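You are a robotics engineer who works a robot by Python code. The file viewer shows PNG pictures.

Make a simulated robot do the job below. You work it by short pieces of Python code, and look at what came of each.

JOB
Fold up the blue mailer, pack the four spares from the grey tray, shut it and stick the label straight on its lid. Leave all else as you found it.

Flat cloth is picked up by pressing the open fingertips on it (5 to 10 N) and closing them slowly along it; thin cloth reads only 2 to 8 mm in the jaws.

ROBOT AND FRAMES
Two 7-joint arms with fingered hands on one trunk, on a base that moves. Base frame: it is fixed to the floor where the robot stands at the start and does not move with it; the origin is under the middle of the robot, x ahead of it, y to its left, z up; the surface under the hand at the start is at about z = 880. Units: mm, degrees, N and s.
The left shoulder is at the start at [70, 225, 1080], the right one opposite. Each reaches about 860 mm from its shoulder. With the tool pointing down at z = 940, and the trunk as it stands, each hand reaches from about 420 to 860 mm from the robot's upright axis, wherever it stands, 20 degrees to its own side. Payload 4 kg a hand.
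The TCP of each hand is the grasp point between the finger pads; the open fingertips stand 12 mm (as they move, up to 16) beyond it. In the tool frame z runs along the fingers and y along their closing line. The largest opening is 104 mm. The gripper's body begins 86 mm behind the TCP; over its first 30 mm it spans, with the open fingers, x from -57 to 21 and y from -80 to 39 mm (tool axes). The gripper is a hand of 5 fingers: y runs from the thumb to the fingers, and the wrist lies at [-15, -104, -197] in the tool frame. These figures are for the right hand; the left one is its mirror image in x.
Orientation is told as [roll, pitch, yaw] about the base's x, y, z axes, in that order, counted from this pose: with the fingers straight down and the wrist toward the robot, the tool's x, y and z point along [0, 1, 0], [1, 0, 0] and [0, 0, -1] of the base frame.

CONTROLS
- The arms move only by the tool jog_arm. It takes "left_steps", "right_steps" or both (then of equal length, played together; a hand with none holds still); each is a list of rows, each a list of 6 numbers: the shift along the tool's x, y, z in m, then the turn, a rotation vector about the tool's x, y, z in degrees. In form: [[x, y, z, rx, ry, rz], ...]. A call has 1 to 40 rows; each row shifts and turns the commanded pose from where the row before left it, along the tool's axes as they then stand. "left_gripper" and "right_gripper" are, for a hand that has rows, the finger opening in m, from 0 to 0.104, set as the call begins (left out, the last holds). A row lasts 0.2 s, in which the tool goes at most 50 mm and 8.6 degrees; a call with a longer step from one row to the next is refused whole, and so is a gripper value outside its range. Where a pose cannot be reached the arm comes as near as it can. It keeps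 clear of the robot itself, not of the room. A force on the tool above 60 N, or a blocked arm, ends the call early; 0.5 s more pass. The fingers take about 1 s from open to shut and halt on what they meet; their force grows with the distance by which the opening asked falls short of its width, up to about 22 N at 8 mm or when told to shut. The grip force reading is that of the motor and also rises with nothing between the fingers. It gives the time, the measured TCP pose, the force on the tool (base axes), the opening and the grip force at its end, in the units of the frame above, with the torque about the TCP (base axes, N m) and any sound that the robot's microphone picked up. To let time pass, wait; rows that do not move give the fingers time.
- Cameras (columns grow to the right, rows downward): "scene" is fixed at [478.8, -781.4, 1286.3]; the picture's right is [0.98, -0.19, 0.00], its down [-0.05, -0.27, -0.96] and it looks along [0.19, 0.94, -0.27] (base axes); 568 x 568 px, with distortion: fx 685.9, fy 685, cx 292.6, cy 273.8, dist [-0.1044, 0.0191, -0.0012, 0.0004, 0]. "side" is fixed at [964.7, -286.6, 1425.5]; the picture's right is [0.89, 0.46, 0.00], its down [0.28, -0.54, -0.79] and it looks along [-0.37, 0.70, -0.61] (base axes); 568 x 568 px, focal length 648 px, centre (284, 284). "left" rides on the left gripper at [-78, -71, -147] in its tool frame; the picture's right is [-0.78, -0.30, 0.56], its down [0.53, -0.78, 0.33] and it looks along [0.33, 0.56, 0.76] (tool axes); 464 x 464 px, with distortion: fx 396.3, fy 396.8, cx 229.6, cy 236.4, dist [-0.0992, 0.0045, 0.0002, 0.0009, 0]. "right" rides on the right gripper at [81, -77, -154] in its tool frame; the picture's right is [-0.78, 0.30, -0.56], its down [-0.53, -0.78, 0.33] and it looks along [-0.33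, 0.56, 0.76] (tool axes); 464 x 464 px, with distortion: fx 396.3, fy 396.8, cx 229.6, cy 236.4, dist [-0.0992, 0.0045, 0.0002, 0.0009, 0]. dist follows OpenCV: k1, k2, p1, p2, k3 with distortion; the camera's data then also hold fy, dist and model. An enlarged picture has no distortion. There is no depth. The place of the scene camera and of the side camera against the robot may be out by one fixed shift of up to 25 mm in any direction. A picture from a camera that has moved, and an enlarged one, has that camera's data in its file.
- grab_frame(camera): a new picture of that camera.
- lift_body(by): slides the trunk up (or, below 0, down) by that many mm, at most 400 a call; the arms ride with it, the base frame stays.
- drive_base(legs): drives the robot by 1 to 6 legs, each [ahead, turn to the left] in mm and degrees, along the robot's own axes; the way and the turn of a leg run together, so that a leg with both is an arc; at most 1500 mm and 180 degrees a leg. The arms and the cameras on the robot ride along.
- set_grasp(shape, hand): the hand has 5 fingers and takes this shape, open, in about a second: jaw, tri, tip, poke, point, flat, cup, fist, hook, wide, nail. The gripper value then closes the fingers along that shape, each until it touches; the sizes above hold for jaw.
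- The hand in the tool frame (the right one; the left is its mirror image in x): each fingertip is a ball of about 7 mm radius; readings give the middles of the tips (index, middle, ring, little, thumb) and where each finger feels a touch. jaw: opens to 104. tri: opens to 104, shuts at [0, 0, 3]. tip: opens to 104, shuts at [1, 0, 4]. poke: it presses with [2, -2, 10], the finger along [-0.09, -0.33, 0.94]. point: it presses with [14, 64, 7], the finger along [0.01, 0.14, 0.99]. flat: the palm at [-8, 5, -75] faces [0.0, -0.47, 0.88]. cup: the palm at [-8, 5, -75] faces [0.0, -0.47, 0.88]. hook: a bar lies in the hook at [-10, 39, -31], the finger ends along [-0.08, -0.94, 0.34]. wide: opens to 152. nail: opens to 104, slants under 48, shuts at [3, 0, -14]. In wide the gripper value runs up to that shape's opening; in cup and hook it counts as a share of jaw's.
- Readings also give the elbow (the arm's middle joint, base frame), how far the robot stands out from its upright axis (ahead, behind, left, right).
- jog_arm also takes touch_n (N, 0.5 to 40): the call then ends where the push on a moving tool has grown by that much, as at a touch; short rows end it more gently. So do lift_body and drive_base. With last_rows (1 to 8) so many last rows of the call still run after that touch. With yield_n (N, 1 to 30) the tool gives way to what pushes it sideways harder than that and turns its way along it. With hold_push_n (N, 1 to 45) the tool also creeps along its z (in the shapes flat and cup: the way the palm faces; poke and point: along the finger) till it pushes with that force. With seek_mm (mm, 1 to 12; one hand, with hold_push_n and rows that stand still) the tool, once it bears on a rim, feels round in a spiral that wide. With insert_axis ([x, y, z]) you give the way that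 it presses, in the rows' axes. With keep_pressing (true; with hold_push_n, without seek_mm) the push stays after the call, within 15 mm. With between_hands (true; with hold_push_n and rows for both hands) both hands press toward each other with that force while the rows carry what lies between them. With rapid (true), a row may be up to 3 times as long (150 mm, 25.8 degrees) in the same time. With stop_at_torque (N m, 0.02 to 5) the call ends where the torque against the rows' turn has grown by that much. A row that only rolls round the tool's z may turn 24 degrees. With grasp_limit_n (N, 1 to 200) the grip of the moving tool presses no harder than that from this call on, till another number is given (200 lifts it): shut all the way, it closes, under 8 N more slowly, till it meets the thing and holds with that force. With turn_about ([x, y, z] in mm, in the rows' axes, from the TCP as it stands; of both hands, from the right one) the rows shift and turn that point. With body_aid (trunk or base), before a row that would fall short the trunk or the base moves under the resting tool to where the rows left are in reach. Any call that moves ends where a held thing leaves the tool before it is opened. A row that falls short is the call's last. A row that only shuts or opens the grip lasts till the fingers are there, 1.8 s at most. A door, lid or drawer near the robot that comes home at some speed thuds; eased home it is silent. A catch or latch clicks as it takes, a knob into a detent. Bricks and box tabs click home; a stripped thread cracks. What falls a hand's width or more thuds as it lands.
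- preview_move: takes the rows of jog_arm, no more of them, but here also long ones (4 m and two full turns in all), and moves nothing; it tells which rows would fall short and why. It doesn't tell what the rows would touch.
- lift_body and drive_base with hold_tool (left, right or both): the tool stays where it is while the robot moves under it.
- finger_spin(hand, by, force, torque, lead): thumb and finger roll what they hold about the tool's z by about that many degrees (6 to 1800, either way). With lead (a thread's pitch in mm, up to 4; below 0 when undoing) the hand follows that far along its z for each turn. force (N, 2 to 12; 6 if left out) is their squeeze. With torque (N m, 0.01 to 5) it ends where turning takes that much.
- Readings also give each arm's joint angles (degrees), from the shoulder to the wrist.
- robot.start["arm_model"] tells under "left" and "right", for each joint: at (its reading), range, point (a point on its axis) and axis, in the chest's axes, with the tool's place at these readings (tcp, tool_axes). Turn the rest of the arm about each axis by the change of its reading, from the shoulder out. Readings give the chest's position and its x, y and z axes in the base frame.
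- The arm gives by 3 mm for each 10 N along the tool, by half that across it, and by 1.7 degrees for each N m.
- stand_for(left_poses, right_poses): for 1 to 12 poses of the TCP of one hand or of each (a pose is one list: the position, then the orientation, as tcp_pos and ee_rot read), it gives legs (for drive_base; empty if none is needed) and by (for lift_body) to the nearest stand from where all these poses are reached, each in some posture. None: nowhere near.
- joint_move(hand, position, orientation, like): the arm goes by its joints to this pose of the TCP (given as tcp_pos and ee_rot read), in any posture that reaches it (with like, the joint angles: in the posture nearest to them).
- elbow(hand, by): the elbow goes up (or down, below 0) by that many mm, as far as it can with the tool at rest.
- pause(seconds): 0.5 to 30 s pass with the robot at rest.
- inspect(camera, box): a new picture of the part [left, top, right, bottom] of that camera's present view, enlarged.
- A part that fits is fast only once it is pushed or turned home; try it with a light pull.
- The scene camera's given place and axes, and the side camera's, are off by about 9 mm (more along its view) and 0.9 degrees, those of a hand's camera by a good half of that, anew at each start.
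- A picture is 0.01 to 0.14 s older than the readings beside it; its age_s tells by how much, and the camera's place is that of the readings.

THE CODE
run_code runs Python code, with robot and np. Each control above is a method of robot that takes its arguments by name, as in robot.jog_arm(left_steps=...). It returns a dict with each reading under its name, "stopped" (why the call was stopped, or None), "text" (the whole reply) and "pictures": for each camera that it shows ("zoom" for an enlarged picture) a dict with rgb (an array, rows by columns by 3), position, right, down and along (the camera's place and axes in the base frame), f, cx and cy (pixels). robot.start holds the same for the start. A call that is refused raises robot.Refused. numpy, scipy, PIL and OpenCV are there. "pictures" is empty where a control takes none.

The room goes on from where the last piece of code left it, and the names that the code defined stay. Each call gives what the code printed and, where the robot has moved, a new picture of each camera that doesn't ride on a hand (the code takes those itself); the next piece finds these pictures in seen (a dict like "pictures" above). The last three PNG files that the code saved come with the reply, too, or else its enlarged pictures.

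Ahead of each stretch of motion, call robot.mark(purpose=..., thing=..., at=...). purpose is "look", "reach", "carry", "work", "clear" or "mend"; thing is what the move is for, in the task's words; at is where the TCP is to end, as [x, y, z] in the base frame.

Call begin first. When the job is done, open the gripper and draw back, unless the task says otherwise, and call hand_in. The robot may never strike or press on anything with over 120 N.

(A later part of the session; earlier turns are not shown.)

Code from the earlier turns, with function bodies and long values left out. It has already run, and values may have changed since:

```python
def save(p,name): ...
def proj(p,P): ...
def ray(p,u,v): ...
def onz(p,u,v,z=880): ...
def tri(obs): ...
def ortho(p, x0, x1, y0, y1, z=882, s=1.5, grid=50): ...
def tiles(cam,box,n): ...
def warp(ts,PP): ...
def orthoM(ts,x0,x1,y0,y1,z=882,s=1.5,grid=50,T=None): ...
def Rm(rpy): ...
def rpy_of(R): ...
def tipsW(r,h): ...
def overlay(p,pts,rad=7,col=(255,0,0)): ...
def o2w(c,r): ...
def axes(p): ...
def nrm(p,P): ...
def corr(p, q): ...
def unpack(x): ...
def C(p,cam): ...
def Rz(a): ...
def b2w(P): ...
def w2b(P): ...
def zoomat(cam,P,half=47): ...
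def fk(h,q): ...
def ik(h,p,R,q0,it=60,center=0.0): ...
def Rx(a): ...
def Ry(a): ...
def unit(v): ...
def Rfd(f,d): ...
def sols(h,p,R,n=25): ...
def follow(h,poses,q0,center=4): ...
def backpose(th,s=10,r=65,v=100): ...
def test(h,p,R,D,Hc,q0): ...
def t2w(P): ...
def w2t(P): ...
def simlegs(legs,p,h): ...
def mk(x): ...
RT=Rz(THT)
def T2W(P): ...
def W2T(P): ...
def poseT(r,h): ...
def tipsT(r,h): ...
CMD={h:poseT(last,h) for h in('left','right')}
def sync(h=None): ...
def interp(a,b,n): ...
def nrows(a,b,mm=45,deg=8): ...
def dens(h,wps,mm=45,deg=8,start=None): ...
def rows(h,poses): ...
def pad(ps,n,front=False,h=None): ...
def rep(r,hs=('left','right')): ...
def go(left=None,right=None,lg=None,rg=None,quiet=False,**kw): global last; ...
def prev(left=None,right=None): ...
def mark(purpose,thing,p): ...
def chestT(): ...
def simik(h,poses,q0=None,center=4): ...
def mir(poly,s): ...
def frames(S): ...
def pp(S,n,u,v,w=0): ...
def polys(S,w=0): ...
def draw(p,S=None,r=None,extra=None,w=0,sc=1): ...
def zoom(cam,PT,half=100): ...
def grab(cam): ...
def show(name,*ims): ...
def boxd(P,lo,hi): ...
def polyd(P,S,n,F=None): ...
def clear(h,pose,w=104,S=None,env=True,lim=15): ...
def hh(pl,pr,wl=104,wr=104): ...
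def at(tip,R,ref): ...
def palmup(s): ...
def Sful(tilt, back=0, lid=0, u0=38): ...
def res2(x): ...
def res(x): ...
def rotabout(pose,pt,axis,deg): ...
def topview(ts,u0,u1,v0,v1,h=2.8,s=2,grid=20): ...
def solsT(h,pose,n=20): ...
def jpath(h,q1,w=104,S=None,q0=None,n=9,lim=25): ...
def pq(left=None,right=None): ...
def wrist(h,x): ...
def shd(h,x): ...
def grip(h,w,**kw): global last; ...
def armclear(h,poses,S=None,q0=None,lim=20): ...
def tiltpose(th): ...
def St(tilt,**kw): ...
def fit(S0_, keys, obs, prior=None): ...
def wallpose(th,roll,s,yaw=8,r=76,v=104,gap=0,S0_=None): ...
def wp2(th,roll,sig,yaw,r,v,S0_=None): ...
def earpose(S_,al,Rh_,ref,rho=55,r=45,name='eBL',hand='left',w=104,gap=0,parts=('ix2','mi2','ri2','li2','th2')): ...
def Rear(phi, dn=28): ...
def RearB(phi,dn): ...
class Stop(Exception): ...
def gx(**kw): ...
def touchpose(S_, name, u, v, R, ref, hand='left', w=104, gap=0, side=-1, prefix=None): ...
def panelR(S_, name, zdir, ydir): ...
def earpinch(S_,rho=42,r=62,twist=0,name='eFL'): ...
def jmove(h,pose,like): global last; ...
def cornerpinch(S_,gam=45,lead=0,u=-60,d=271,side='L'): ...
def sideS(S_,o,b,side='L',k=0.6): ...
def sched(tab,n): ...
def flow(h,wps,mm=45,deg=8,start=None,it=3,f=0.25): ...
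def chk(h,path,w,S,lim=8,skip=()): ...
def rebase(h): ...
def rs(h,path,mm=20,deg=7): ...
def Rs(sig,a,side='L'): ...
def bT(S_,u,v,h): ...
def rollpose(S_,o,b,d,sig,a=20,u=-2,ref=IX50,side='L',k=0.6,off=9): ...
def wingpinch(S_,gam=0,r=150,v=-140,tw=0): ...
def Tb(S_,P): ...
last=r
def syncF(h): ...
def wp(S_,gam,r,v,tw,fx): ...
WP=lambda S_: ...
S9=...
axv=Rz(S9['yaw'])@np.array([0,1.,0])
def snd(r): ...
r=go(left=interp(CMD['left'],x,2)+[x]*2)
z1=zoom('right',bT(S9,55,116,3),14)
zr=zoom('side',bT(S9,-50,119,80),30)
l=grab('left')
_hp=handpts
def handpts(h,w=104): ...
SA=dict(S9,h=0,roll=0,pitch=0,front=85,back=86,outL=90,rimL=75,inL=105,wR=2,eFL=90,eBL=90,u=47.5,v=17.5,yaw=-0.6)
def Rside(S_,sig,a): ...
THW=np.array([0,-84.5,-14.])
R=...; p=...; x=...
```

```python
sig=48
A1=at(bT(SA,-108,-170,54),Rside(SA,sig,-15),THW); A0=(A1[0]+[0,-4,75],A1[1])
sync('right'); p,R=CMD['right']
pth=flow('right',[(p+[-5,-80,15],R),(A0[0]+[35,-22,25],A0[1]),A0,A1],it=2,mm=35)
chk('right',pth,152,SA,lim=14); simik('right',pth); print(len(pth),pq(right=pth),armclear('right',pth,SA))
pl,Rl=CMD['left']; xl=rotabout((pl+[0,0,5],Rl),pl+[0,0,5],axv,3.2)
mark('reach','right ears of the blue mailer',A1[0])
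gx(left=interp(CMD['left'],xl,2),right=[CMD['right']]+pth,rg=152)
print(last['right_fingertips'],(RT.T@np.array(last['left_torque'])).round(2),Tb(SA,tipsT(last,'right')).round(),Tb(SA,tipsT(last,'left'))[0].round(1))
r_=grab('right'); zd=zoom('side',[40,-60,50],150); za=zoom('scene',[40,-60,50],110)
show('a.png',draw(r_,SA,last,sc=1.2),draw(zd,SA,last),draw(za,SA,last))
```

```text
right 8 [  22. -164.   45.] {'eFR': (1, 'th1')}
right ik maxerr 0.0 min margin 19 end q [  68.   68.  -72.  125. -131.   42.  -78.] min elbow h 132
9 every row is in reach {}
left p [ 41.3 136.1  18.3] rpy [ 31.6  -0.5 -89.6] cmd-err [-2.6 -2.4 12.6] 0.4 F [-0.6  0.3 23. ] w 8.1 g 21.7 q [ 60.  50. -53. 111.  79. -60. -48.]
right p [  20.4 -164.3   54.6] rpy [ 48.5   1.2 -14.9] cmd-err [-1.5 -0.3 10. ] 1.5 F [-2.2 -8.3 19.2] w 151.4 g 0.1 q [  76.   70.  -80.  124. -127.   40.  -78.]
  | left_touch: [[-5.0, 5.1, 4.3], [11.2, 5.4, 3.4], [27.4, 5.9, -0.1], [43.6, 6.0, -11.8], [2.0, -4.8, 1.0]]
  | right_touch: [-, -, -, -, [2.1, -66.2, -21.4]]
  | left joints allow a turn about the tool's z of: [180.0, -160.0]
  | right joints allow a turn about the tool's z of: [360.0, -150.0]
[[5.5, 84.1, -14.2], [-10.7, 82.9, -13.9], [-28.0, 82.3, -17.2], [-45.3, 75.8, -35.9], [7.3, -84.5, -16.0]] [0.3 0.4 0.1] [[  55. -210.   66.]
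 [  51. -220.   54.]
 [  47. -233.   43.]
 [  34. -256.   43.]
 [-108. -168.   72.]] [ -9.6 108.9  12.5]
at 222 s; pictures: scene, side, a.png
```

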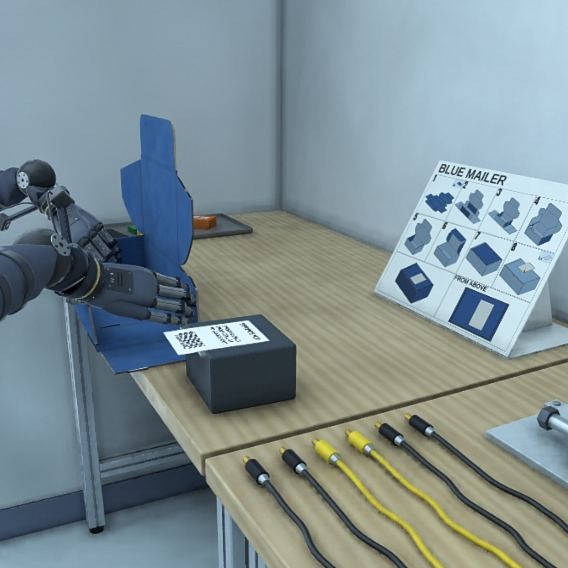

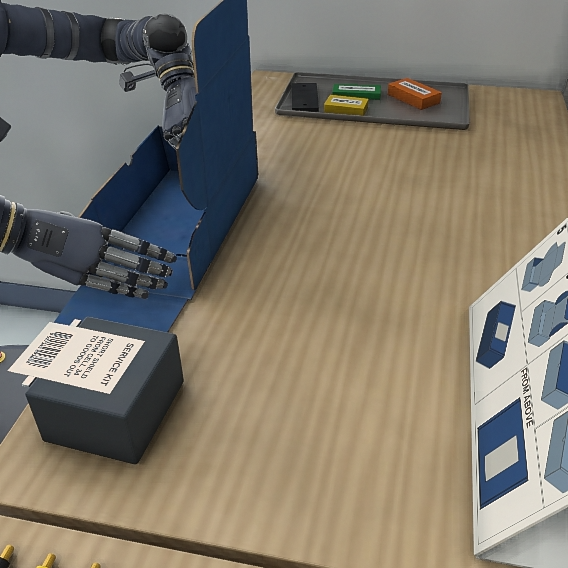

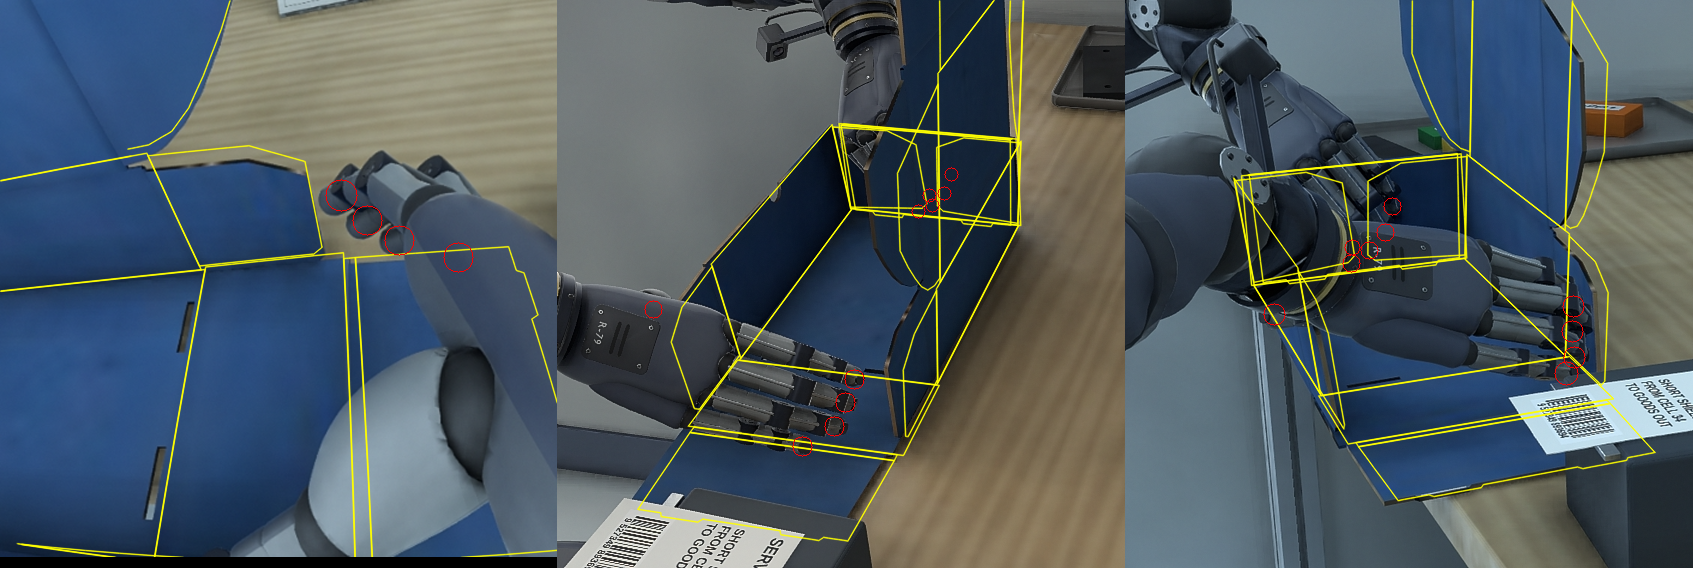

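```python
TH70=np.array([0.3,-42.7,2.7]); FI70=np.array([-11,41.8,4.])
sig=52
B1=at(bT(SA,-106,-170,50),Rside(SA,sig,-15),TH70)
p,R=CMD['right']
U=(B1[0]+[-4,-6,50],B1[1])
pth=[(p+[-3,-4,24],R)]+interp((p+[-3,-4,24],R),U,3)
mark('mend','front-right ear of the blue mailer',B1[0])
r=go(right=pth[:1])
pth=interp(CMD['right'],U,3)+[U]
gx(right=pth,rg=70); rep(last,['left'])
print(last['right_fingertips'],(RT.T@np.array(last['left_torque'])).round(2),Tb(SA,tipsT(last,'right')).round())
print(clear('right',B1,70,SA,lim=15))
r_=grab('right'); zd=zoom('side',[40,-60,50],150); za=zoom('scene',[40,-60,50],110); l=grab('left')
show('a.png',draw(r_,SA,last,sc=1.2),draw(zd,SA,last),draw(za,SA,last))
```

```text
right p [  23.3 -165.6   67.3] rpy [ 48.1   0.2 -15.4] cmd-err [ 4.4  2.5 -1.3] 0.3 F [ 0.3  0.  -1. ] w 151.2 g 0.0 q [  77.   70.  -78.  125. -127.   42.  -78.]
  | left_touch: [[-4.8, 5.5, 3.1], [11.2, 4.9, 3.2], [27.1, 5.9, 0.6], [44.2, 5.9, -12.2], [2.1, -3.8, 1.7]]
  | right joints allow a turn about the tool's z of: [360.0, -30.0]
right p [ -21.3 -169.4  100.7] rpy [ 52.1   0.1 -15.3] cmd-err [ 2.5  1.7 -0.7] 0.3 F [ 0.6  0.  -0.1] w 92.5 g 0.1 q [  78.   77.  -75.  134. -124.   41.  -75.]
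  | left_touch: [[-5.3, 5.2, 4.6], [10.8, 5.4, 2.8], [27.9, 5.9, 0.2], [44.2, 6.4, -11.7], [2.1, -4.1, 1.1]]
  | right joints allow a turn about the tool's z of: [310.0, -30.0]
left p [ 41.4 136.7  18.3] rpy [ 31.2  -0.8 -89.7] cmd-err [-2.5 -1.8 12.6] 0.4 F [-2.5 -0.1 22.1] w 8.1 g 21.8 q [ 60.  50. -53. 111.  79. -61. -48.]
  | left_touch: [[-5.3, 5.2, 4.6], [10.8, 5.4, 2.8], [27.9, 5.9, 0.2], [44.2, 6.4, -11.7], [2.1, -4.1, 1.1]]
  | right joints allow a turn about the tool's z of: [310.0, -30.0]
[[5.7, 45.1, 4.1], [-10.9, 45.7, 4.1], [-27.6, 45.1, 0.7], [-43.4, 47.9, -13.5], [0.1, -57.5, 2.1]] [0.2 0.6 0. ] [[ -21. -193.  103.]
 [ -24. -203.   90.]
 [ -27. -215.   78.]
 [ -30. -236.   75.]
 [-122. -171.  100.]]
{'eFR': (14, 'th2')}
at 225 s; pictures: scene, side, a.png
```

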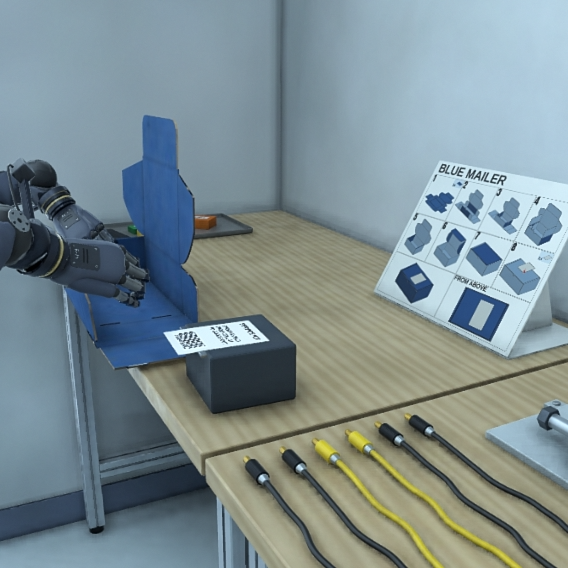

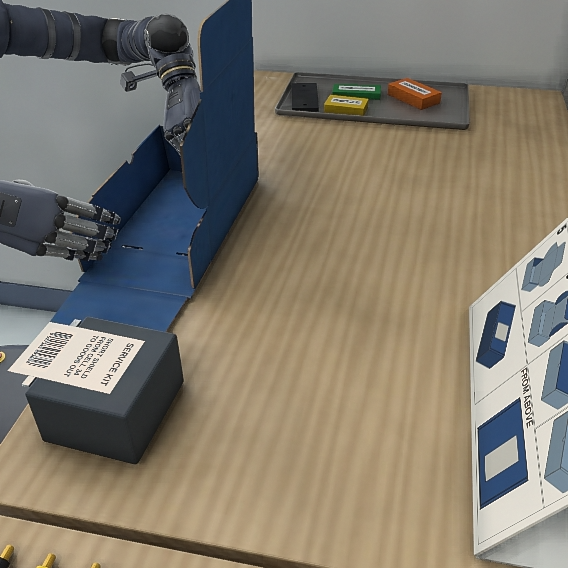

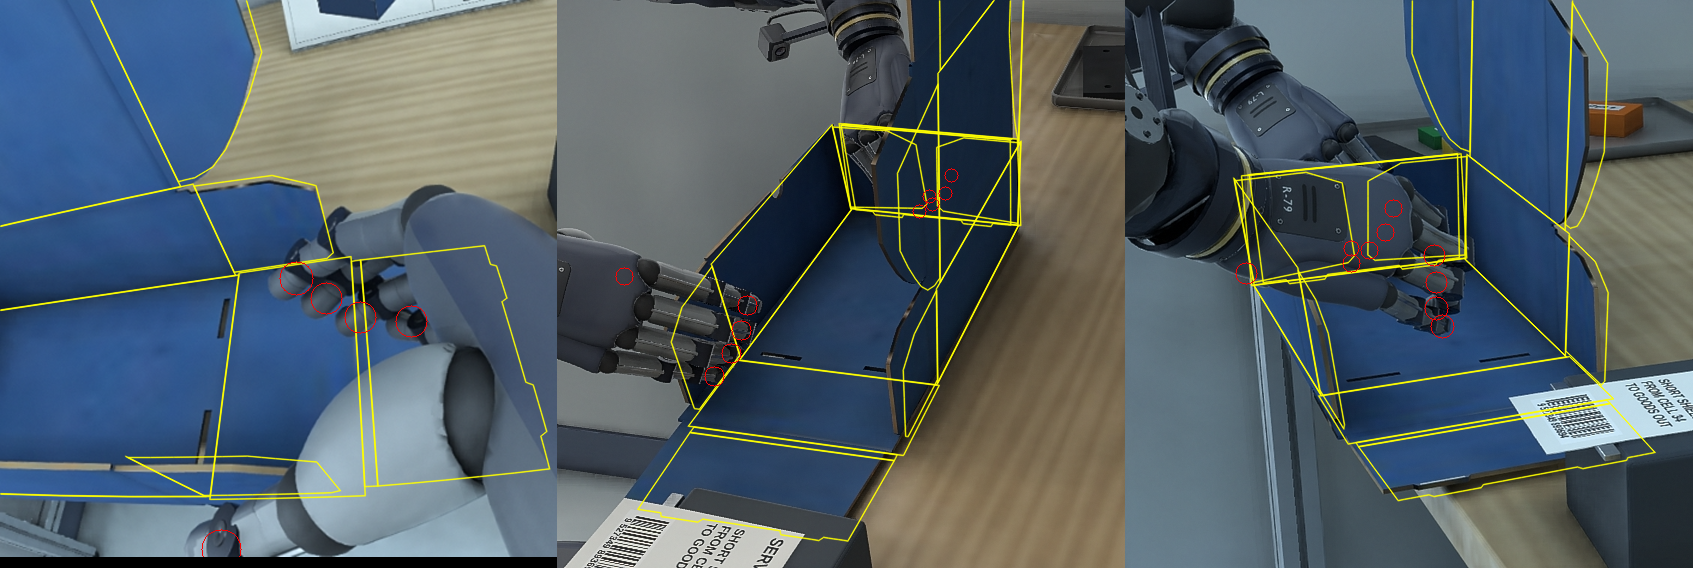

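```python
r_=grab('right'); zd=zoom('side',[40,-130,30],80); za=zoom('scene',[40,-150,30],75); l=grab('left')
show('a.png',draw(r_,sc=1.2),draw(zd),draw(za))
```

```text
at 225 s; pictures: a.png
```

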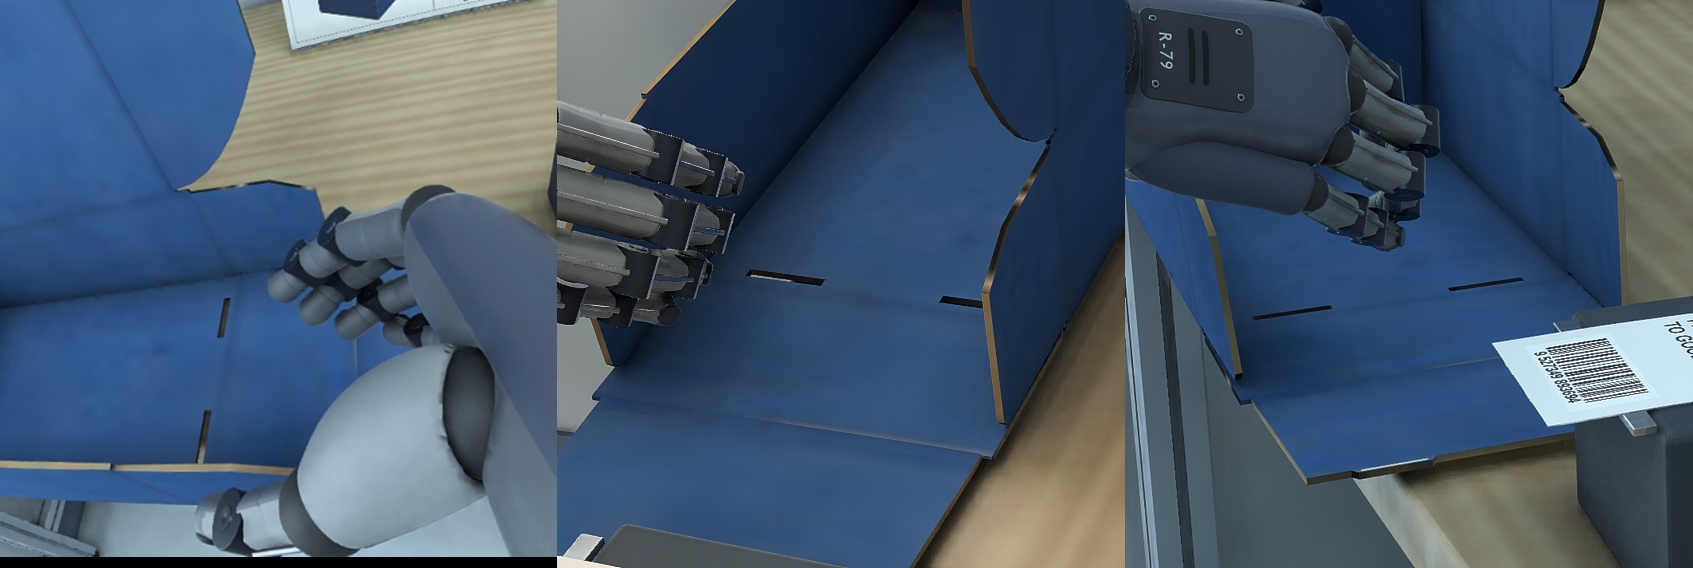

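```python
obs=[(r_,'base',41.6,-116,224/1.2,317/1.2),(r_,'base',-41.6,-116,204/1.2,436/1.2),(r_,'eBR',142.6,-193.3,316/1.2,188/1.2),(r_,'front',-160.9,-119.4,112/1.2,467/1.2),(r_,'wR',228,-184.4,254/1.2,55/1.2),
(zd,'base',-41.6,-116,786-557,277),(zd,'outR',-79.9,-204.5,595-557,397),(zd,'outR',79.9,-204.5,991-557,457),(zd,'eBR',142.6,-193.3,986-557,291),(zd,'front',-160.9,-119.4,644-557,96),(zd,'eFR',-85.9,-193.3,611-557,363),(zd,'back',160.4,-119.4,1048-557,144),
(za,'base',-41.6,-116,1292-1125,312),(za,'base',41.6,-116,1486-1125,284),(za,'inR',-72.5,-292.2,1309-1125,481),(za,'eFR',-142.6,-193.3,1214-1125,237),(za,'eBR',142.6,-193.3,1620-1125,183)]
SB=fit(SA,['u','v','yaw','h','roll','pitch','front','back','eFR','eBR','wR','outR'],obs,prior={'h':0.3})
show('a.png',draw(r_,SB,sc=1.2),draw(zd,SB),draw(za,SB))
print([pp(SB,'base',a,b).round(1) for a in(-78,78) for b in (-122,122)],pp(SB,'inR',-72.5,-292).round(1))
```

```text
{'u': 45.4, 'v': 16.4, 'yaw': -1.7, 'h': 1.0, 'roll': -1.1, 'pitch': -0.0, 'front': 83.9, 'back': 89.8, 'eFR': 1.3, 'eBR': -1.3, 'wR': 0.3, 'outR': -0.5} res 1.8
[array([ -36.1, -103.2,    4.9]), array([-29.1, 140.6,   0.1]), array([ 119.8, -107.7,    4.8]), array([126.8, 136.1,  -0. ])] [ -35.5 -273.3    6.8]
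at 225 s; pictures: a.png
```

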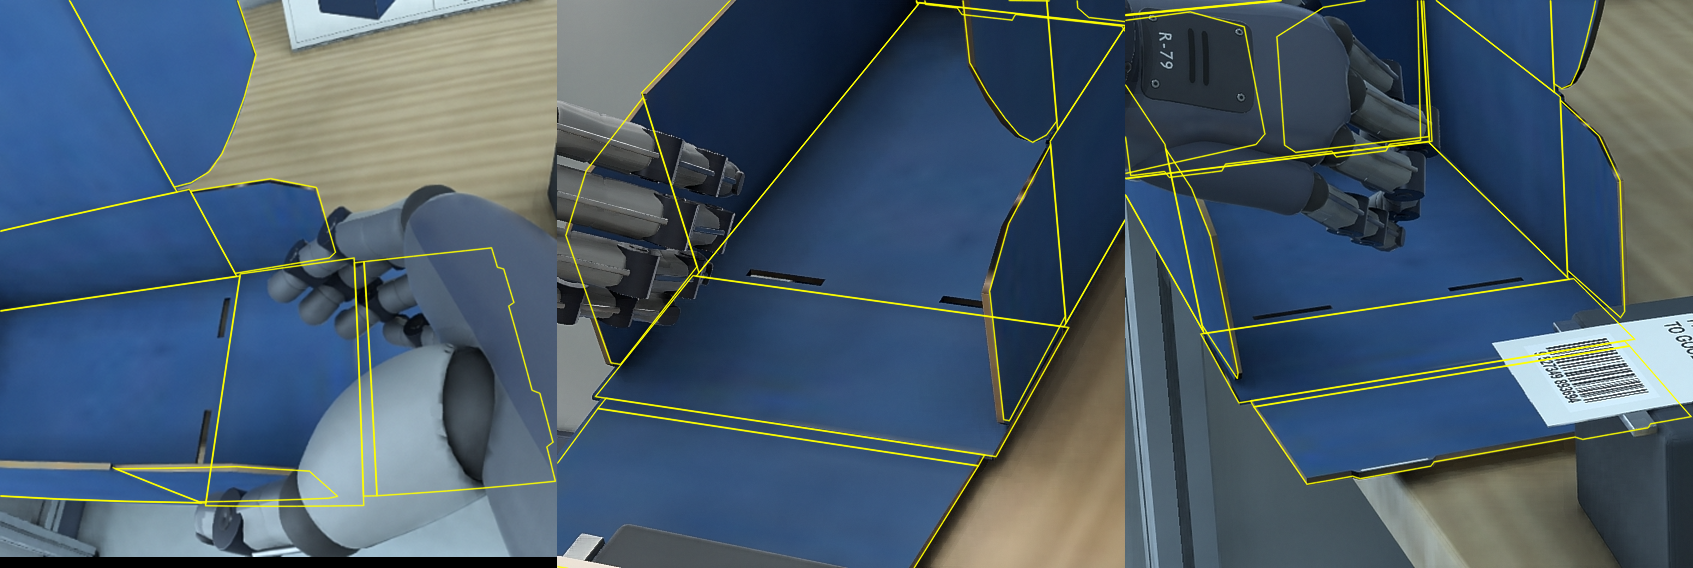

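```python
sync('right'); sig=52
FN=('ix','mi','ri','li'); IX70=np.array([5.8,42.3,4])
EF=[(0,54,-15),(20,54,-15),(40,53,-14),(60,52,-13),(80,52,-12),(100,52,-10),(122,52,-8)]
pf=[touchpose(dict(SB,eFR=a),'eFR',-78.4-48,-119.2-rho,Rside(SB,sig,ya),TH70,'right',70,prefix='th') for a,rho,ya in EF]
EB=[(0,54,0),(20,54,2),(40,53,4),(60,52,5),(80,52,5),(100,52,4),(120,52,2),(141,52,0)]
pb=[touchpose(dict(SB,eBR=a),'eBR',78.4+50,-119.2-rho,Rside(SB,sig,ya),IX70,'right',70,prefix=FN) for a,rho,ya in EB]
for (a,_,_),x in zip(EF,pf): print('F',a,Tb(SB,x[0]+x[1]@TH70).round(),clear('right',x,70,dict(SB,eFR=a),lim=12))
for (a,_,_),x in zip(EB,pb): print('B',a,Tb(SB,x[0]+x[1]@IX70).round(),Tb(SB,x[0]+x[1]@TH70).round(),clear('right',x,70,dict(SB,eBR=a,eFR=68),lim=12))
f0=(pf[0][0]+[-10,0,0],pf[0][1])
b0_=(pb[0][0]+[10,0,0],pb[0][1]); bout=(b0_[0]+[2,-40,4],Rside(SB,sig,-4)); bmid=at(bT(SB,-25,-185,54),Rside(SB,sig,-8),TH70)
P1=flow('right',[(f0[0]+[0,0,12],f0[1])]+pf[1:],it=1,mm=16)
P2=flow('right',[bmid,bout,b0_],start=pf[-1],it=2,mm=25)
P3=flow('right',pb[1:],start=b0_,it=1,mm=16)
chk('right',P1[:4],70,SB,lim=6); print('P2'); chk('right',P2[3:],70,dict(SB,eFR=68),lim=14)
print(len(P1),len(P2),len(P3),pq(right=P1+P2+P3),armclear('right',P1+P2+P3,SB)); simik('right',P1+P2+P3)
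print([round(o[0][5]) for o in simik('right',P1+P2+P3)])
```

```text
F 0 [ -92. -172.   53.] {'eFR': (0, 'th2')}
F 20 [ -73. -172.   55.] {'eFR': (0, 'th2')}
F 40 [ -56. -164.   56.] {'eFR': (0, 'th2')}
F 60 [ -43. -151.   57.] {'eFR': (0, 'th2')}
F 80 [ -34. -135.   58.] {'eFR': (0, 'th2')}
F 100 [ -31. -117.   58.] {'eFR': (0, 'th2'), 'eBR': (11, 'mi0')}
F 122 [-35. -98.  57.] {'eFR': (0, 'th2')}
B 0 [  92. -172.   56.] [   7. -177.   53.] {'eBR': (0, 'ix1')}
B 20 [  69. -172.   56.] [ -16. -180.   53.] {'eBR': (0, 'ix2')}
B 40 [  51. -165.   56.] [ -33. -175.   53.] {'eBR': (0, 'ix2')}
B 60 [  38. -152.   56.] [ -47. -164.   52.] {'eBR': (0, 'ix2')}
B 80 [  28. -136.   56.] [ -56. -147.   52.] {'eFR': (8, 'th2'), 'eBR': (0, 'ix2')}
B 100 [  26. -117.   55.] [ -59. -128.   52.] {'eFR': (-9, 'th2'), 'eBR': (0, 'ix2')}
B 120 [ 29. -99.  55.] [ -56. -107.   51.] {'eFR': (-11, 'th1'), 'eBR': (0, 'ix2')}
B 141 [ 39. -83.  55.] [-46. -87.  51.] {'eFR': (-12, 'th0'), 'eBR': (0, 'ix2')}
   right 2 [  -6. -168.   61.] {'eFR': (-5, 'th2')}
   right 3 [   9. -166.   57.] {'eFR': (-5, 'th1')}
P2
   right 0 [  67. -179.   56.] {'eBR': (2, 'ix2')}
   right 1 [  85. -194.   57.] {'disp': (9, 'p30'), 'eBR': (7, 'ix2')}
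   right 2 [ 101. -187.   56.] {'disp': (12, 'p30')}
   right 3 [ 100. -164.   54.] {'eBR': (8, 'ix1')}
10 7 10 every row is in reach {}
right ik maxerr 0.0 min margin 10 end q [  70.   55.  -74.  115. -120.   37.  -92.] min elbow h 134
right ik maxerr 0.0 min margin 10 end q [  70.   55.  -74.  115. -120.   37.  -92.] min elbow h 134
[40, 40, 39, 39, 39, 39, 40, 41, 42, 43, 40, 37, 34, 32, 32, 33, 33, 33, 33, 33, 32, 32, 32, 32, 33, 35, 37]
at 225 s; pictures: scene, side
```

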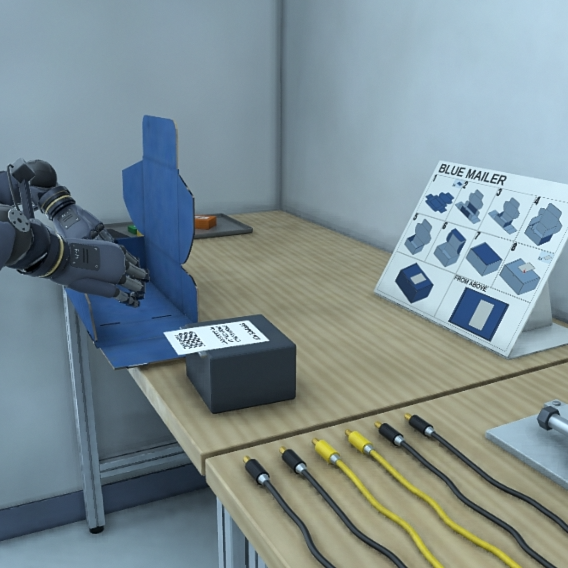

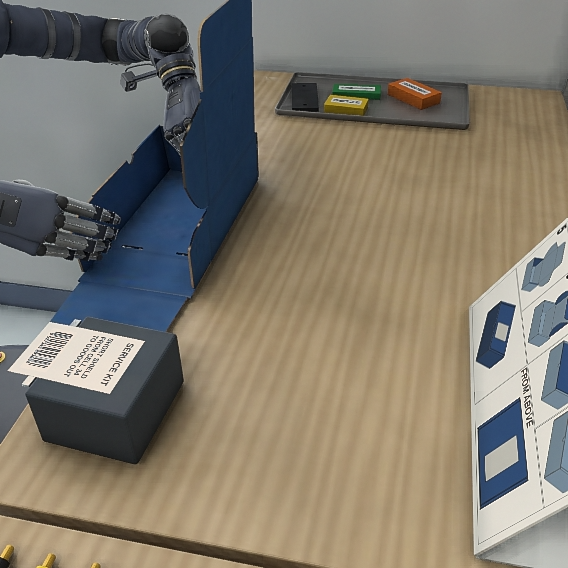

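```python
P1=flow('right',[(f0[0]+[-2,0,4],f0[1])]+pf[1:],it=1,mm=16)
bout=(b0_[0]+[2,-36,26],Rside(SB,sig,-4)); bmid=at(bT(SB,-28,-188,72),Rside(SB,sig,-8),TH70)
P2=flow('right',[bmid,bout,b0_],start=pf[-1],it=2,mm=25)
chk('right',P2[2:],70,dict(SB,eFR=68),lim=14)
mark('work','front-right ear of the blue mailer',P1[-1][0])
gx(right=P1); rep(last,['left'])
r1=grab('right'); ra=last
mark('reach','back-right ear of the blue mailer',b0_[0])
gx(right=P2); rep(last,['left'])
r_=grab('right'); zd=zoom('side',[40,-90,50],110)
show('a.png',draw(r1,dict(SB,eFR=122),ra,sc=1.2),draw(r_,dict(SB,eFR=68),last,sc=1.2),draw(zd,dict(SB,eFR=68),last))
```

```text
right 0 [  55. -161.   70.] {'eBR': (10, 'mi1')}
   right 1 [  66. -182.   75.] {'eBR': (5, 'ix2')}
   right 2 [  86. -193.   77.] {'eBR': (10, 'ix2')}
   right 4 [ 100. -164.   54.] {'eBR': (8, 'ix1')}
right p [ 50.8 -88.1  57.5] rpy [51.8  0.2 -9.7] cmd-err [ 1.7  1.7 -1.1] 0.3 F [ 0.6 -1.5 -0.6] w 71.4 g 0.0 q [  77.   57.  -80.  118. -131.   39.  -76.]
  | left_touch: [[-5.0, 5.7, 4.4], [10.9, 4.2, 3.4], [28.0, 5.5, -0.2], [42.5, 4.8, -11.5], [2.5, -4.8, 1.4]]
  | right_touch: [-, -, -, -, [3.3, -46.0, 12.7]]
  | right joints allow a turn about the tool's z of: [360.0, -160.0]
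left p [ 42.  136.8  20.1] rpy [ 31.2  -0.8 -89.6] cmd-err [-1.9 -1.8 14.4] 0.5 F [-0.7  1.8 23.3] w 8.1 g 21.8 q [ 60.  50. -53. 111.  79. -61. -48.]
  | left_touch: [[-5.0, 5.7, 4.4], [10.9, 4.2, 3.4], [28.0, 5.5, -0.2], [42.5, 4.8, -11.5], [2.5, -4.8, 1.4]]
  | right_touch: [-, -, -, -, [3.3, -46.0, 12.7]]
  | right joints allow a turn about the tool's z of: [360.0, -160.0]
right p [  99.4 -160.8   52.1] rpy [51.9  0.1 -1.7] cmd-err [-0.7  3.  -1.9] 0.2 F [-0.4  1.  -0.4] w 69.1 g 0.0 q [  80.   60.  -84.   99.  -85.   29. -127.]
  | left_touch: [[-5.8, 5.1, 4.9], [11.2, 5.2, 3.2], [27.4, 4.7, 0.5], [43.7, 5.0, -11.9], [1.7, -3.8, 1.5]]
  | right joints allow a turn about the tool's z of: [150.0, -10.0]
left p [ 41.9 136.6  20. ] rpy [ 31.2  -0.7 -89.6] cmd-err [-1.9 -2.  14.3] 0.4 F [-0.8  0.  22.7] w 8.1 g 22.2 q [ 60.  50. -53. 111.  79. -61. -48.]
  | left_touch: [[-5.8, 5.1, 4.9], [11.2, 5.2, 3.2], [27.4, 4.7, 0.5], [43.7, 5.0, -11.9], [1.7, -3.8, 1.5]]
  | right joints allow a turn about the tool's z of: [150.0, -10.0]
at 230 s; pictures: scene, side, a.png
```

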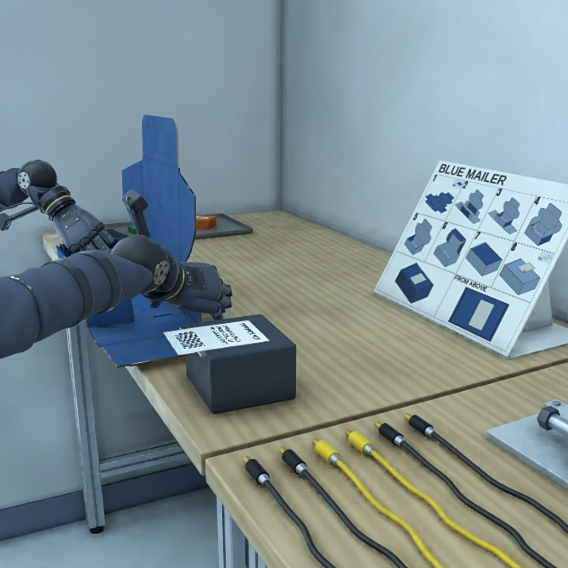

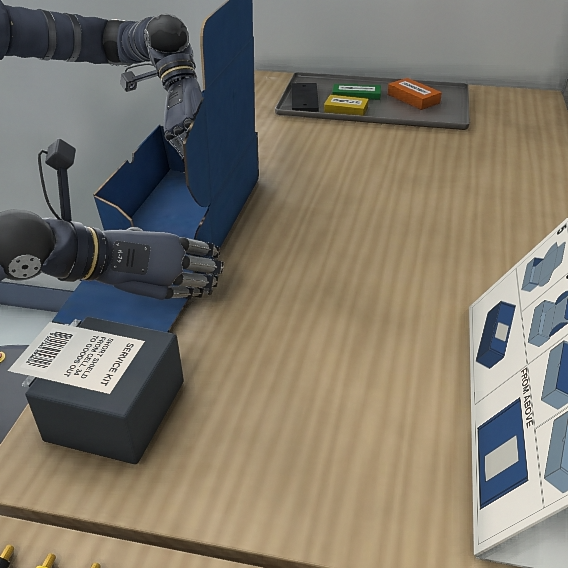

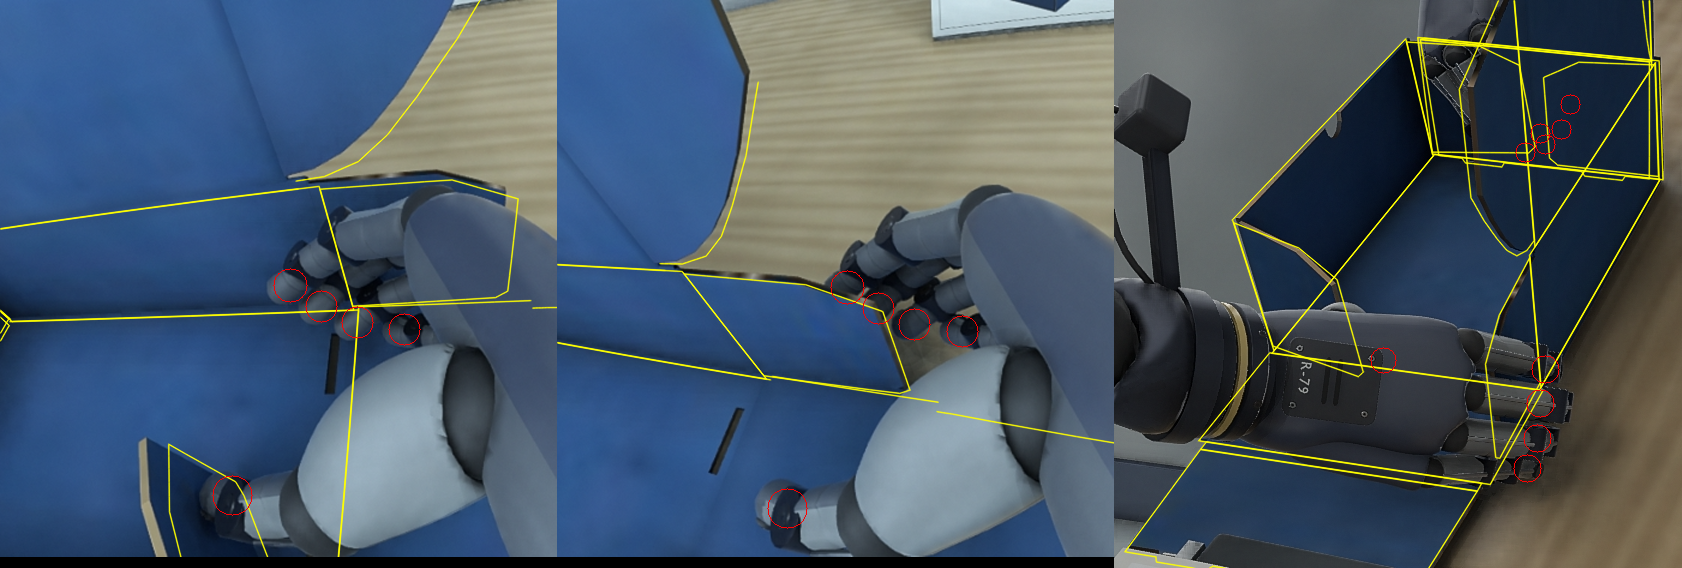

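```python
sync('right')
P3=flow('right',pb[1:],it=1,mm=16)
mark('work','back-right ear of the blue mailer',P3[-1][0])
gx(right=P3); rep(last,['left']); r1=grab('right'); ra=last
xr=(bT(SB,0,-160,56),pb[-1][1])
mark('clear','right ears of the blue mailer',xr[0])
gx(right=dens('right',[xr],mm=14))
r_=grab('right'); zd=zoom('side',[40,-90,50],110)
show('a.png',draw(r1,dict(SB,eFR=140,eBR=141),ra,sc=1.2),draw(r_,dict(SB,eFR=78,eBR=78),last,sc=1.2),draw(zd,dict(SB,eFR=78,eBR=78),last))
```

```text
right p [ 40.6 -75.5  52.8] rpy [52.4 -0.2 -1.2] cmd-err [ 0.8 -2.6  0.3] 0.6 F [-1.2 -1.3 -0.9] w 70.6 g 0.0 q [  79.   56.  -84.  115. -119.   32.  -89.]
  | left_touch: [[-5.4, 5.3, 4.1], [11.1, 5.0, 3.1], [28.2, 6.1, 0.1], [44.0, 6.0, -12.9], [1.8, -3.5, 0.6]]
  | right_touch: [[10.6, 47.6, 3.9], -, -, -, [3.2, -46.4, 11.8]]
  | right joints allow a turn about the tool's z of: [360.0, -20.0]
left p [ 41.6 135.9  18.4] rpy [ 31.   -0.8 -90. ] cmd-err [-2.2 -2.6 12.7] 0.5 F [-0.4 -0.5 21.6] w 8.1 g 22.1 q [ 60.  50. -53. 111.  80. -61. -48.]
  | left_touch: [[-5.4, 5.3, 4.1], [11.1, 5.0, 3.1], [28.2, 6.1, 0.1], [44.0, 6.0, -12.9], [1.8, -3.5, 0.6]]
  | right_touch: [[10.6, 47.6, 3.9], -, -, -, [3.2, -46.4, 11.8]]
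  | right joints allow a turn about the tool's z of: [360.0, -20.0]
right p [  41.5 -145.3   55.5] rpy [52.2 -0.2 -1.4] cmd-err [ 0.8 -1.9 -0.5] 0.4 F [ 0.9 -0.2 -0.5] w 71.1 g 0.1 q [  82.   66.  -87.  113.  -99.   27. -110.]
  | left_touch: [[-4.3, 4.9, 3.7], [11.7, 5.1, 3.5], [27.9, 6.1, 0.3], [43.6, 6.1, -11.8], [1.7, -3.3, 0.7]]
  | right joints allow a turn about the tool's z of: [360.0, -10.0]
at 235 s; pictures: scene, side, a.png
```

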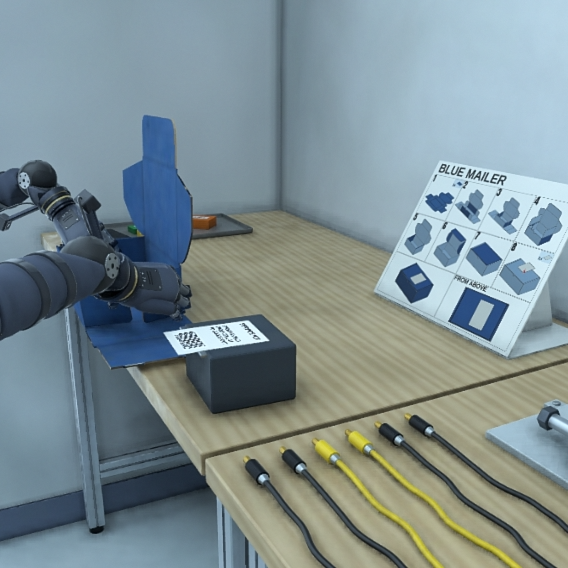

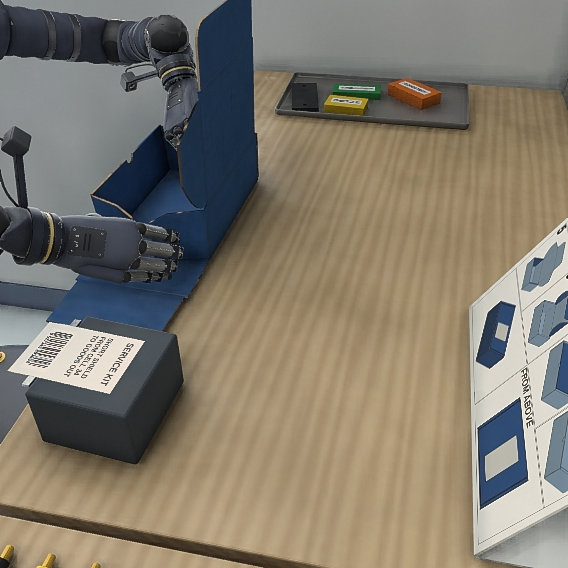

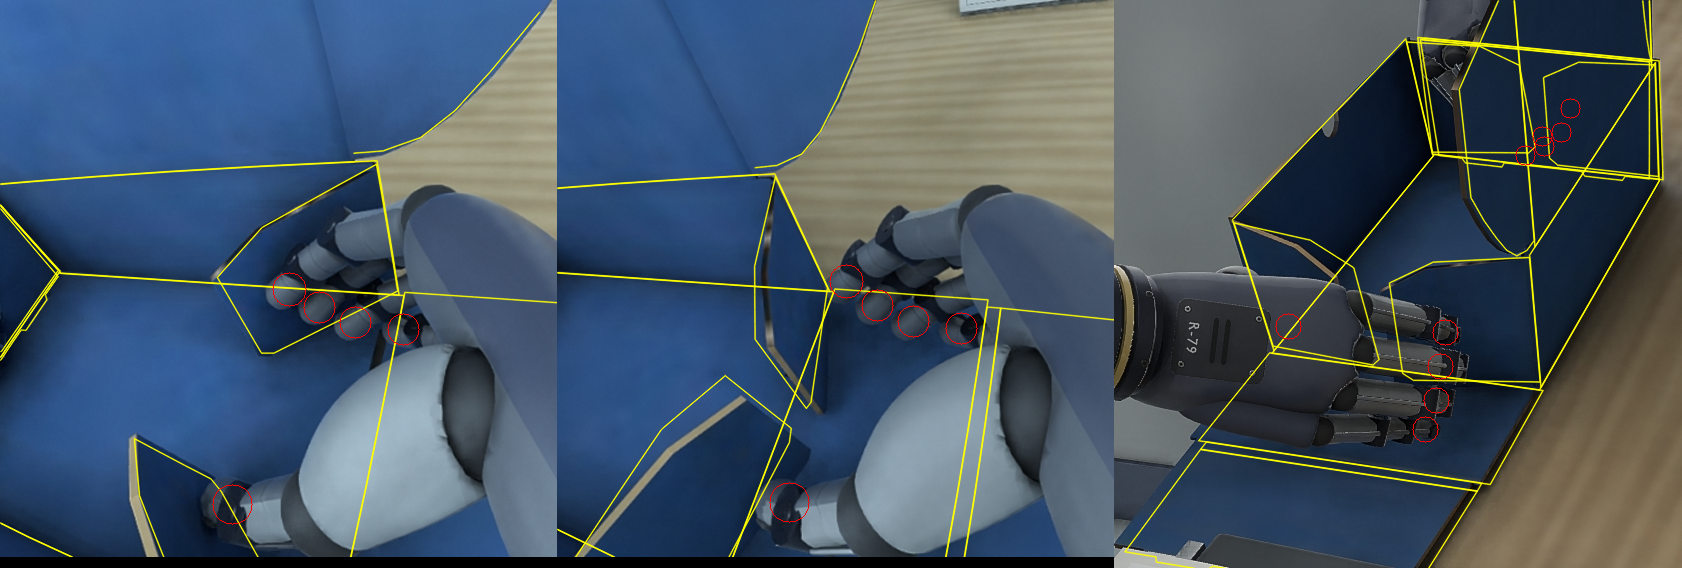

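```python
sync('right'); Re=Rside(SB,52,0)
xa=(bT(SB,-3,-88,54),Re); xb=(bT(SB,-3.5,-71,54),Re)
print(clear('right',xb,104,dict(SB,eFR=168,eBR=171),lim=8))
mark('work','right ears of the blue mailer',xb[0])
gx(right=dens('right',[xa],mm=20))
gx(right=dens('right',[xb],mm=9)+[xb]*3,rg=106); rep(last,['left']); r1=grab('right'); ra=last; z1=zoom('side',[40,-90,50],110)
print(last['right_fingertips'])
xr=(bT(SB,0,-150,58),Re)
mark('clear','right ears of the blue mailer',xr[0])
gx(right=[xb]+dens('right',[xr],mm=12),rg=70)
r_=grab('right'); zd=zoom('side',[40,-90,50],110)
show('a.png',draw(r1,dict(SB,eFR=168,eBR=171),ra,sc=1.2),draw(z1,dict(SB,eFR=168,eBR=171),ra))
show('b.png',draw(r_,dict(SB,eFR=86,eBR=86),last,sc=1.2),draw(zd,dict(SB,eFR=86,eBR=86),last))
```

```text
{'eFR': (1, 'th2'), 'eBR': (3, 'mi1')}
right p [ 38.8 -71.9  53.7] rpy [52.  -0.2 -2. ] cmd-err [-1.  -0.5 -0.3] 0.4 F [-0.4 -0.9 -0.9] w 69.9 g 0.1 q [  79.   56.  -83.  116. -122.   33.  -86.]
  | left_touch: [[-5.3, 4.2, 3.9], [10.8, 4.2, 2.7], [28.3, 5.5, 0.2], [43.4, 5.4, -11.7], [1.7, -4.1, 0.3]]
  | right_touch: [[9.2, 44.8, 12.1], -, -, -, [3.3, -48.3, 10.9]]
  | right joints allow a turn about the tool's z of: [360.0, -20.0]
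right p [ 39.1 -54.9  53.5] rpy [52.  -0.2 -1.9] cmd-err [-0.7 -0.5 -0.5] 0.4 F [ 0.8 -2.  -0.7] w 106.5 g 5.0 q [  78.   53.  -82.  116. -125.   35.  -83.]
  | left_touch: [[-5.0, 4.4, 3.8], [11.2, 4.8, 3.3], [28.6, 6.1, 0.7], [44.3, 6.0, -11.5], [1.9, -4.1, 0.7]]
  | right_touch: [-, [-10.8, 74.5, -12.7], -, -, [4.7, -73.7, 4.9]]
  | right joints allow a turn about the tool's z of: [360.0, -30.0]
left p [ 41.8 136.   18.2] rpy [ 31.2  -0.8 -90. ] cmd-err [-2.1 -2.5 12.5] 0.4 F [-0.5  0.5 22.5] w 8.1 g 22.2 q [ 60.  50. -53. 111.  80. -61. -49.]
  | left_touch: [[-5.0, 4.4, 3.8], [11.2, 4.8, 3.3], [28.6, 6.1, 0.7], [44.3, 6.0, -11.5], [1.9, -4.1, 0.7]]
  | right_touch: [-, [-10.8, 74.5, -12.7], -, -, [4.7, -73.7, 4.9]]
  | right joints allow a turn about the tool's z of: [360.0, -30.0]
[[6.0, 59.8, 2.9], [-10.6, 59.7, 4.3], [-28.2, 61.2, -0.3], [-43.2, 56.9, -18.7], [1.6, -64.2, -0.2]]
STOPPED: stopped in row 8 (right hand): the held thing left the tool; the commanded pose is now the measured one
right p [  43.8 -118.1   56.9] rpy [52.  -0.1 -1.9] cmd-err [ 2.8 15.4 -1.1] 0.3 F [ 0.2  0.1 -0.3] w 71.1 g 0.1 q [  82.   63.  -86.  115. -109.   29.  -99.]
  | left_touch: [[-5.1, 5.1, 4.3], [11.6, 5.3, 3.0], [27.7, 6.0, 0.3], [43.4, 5.5, -12.4], [2.5, -4.1, 1.5]]
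  | right joints allow a turn about the tool's z of: [360.0, -10.0]
  | stopped in row 8 (right hand): the held thing left the tool; the commanded pose is now the measured one
Traceback (most recent call last):
  File "code133", line 11, in <module>
    gx(right=[xb]+dens('right',[xr],mm=12),rg=70)
    ~~^^^^^^^^^^^^^^^^^^^^^^^^^^^^^^^^^^^^^^^^^^^
  File "code67", line 5, in gx
    if r['stopped']: raise Stop(r['stopped'])
                     ^^^^^^^^^^^^^^^^^^^^^^^^
Stop: stopped in row 8 (right hand): the held thing left the tool; the commanded pose is now the measured one
at 240 s; pictures: scene, side, 536_zoom.png
```

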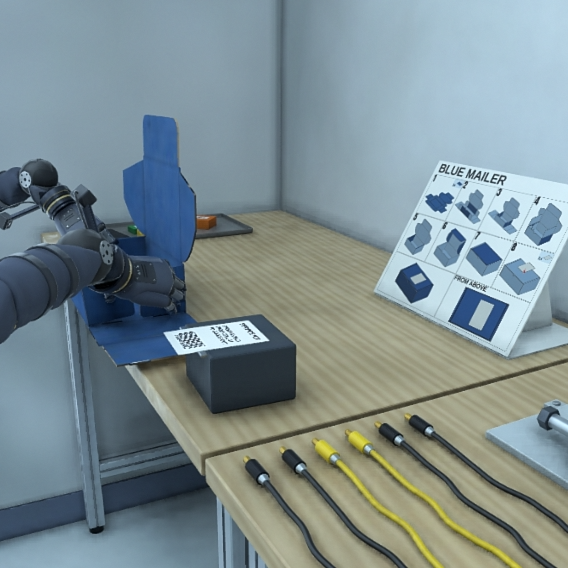

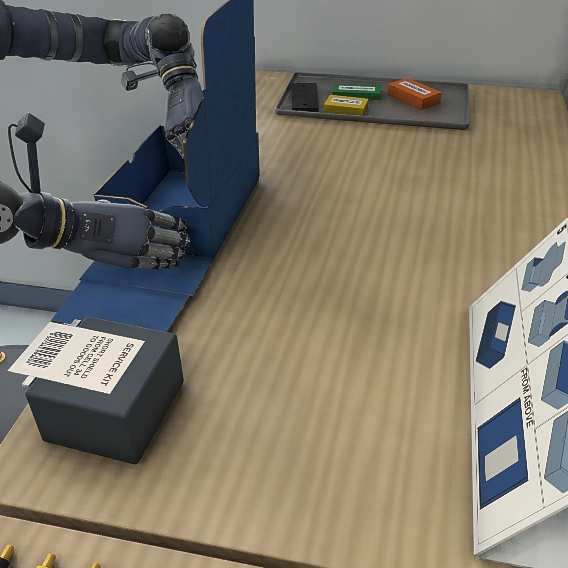

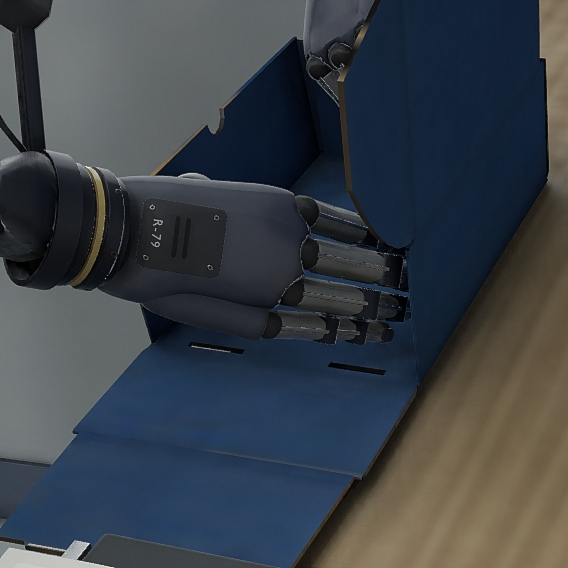

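```python
rep(last,['left'])
r_=grab('right'); zd=zoom('side',[40,-90,50],110)
show('a.png',draw(r1,dict(SB,eFR=168,eBR=171),ra,sc=1.2),draw(r_,sc=1.2),draw(r_,dict(SB,eFR=88,eBR=88),last,sc=1.2))
```

```text
STOPPED: stopped in row 8 (right hand): the held thing left the tool; the commanded pose is now the measured one
left p [ 43.  137.1  18.5] rpy [ 30.9  -0.3 -89.9] cmd-err [-0.8 -1.4 12.8] 0.4 F [ 0.8 -0.3  2.8] w 8.0 g 21.3 q [ 61.  50. -53. 111.  79. -62. -48.]
  | left_touch: [[-5.1, 5.1, 4.3], [11.6, 5.3, 3.0], [27.7, 6.0, 0.3], [43.4, 5.5, -12.4], [2.5, -4.1, 1.5]]
  | right joints allow a turn about the tool's z of: [360.0, -10.0]
  | stopped in row 8 (right hand): the held thing left the tool; the commanded pose is now the measured one
at 240 s; pictures: a.png
```

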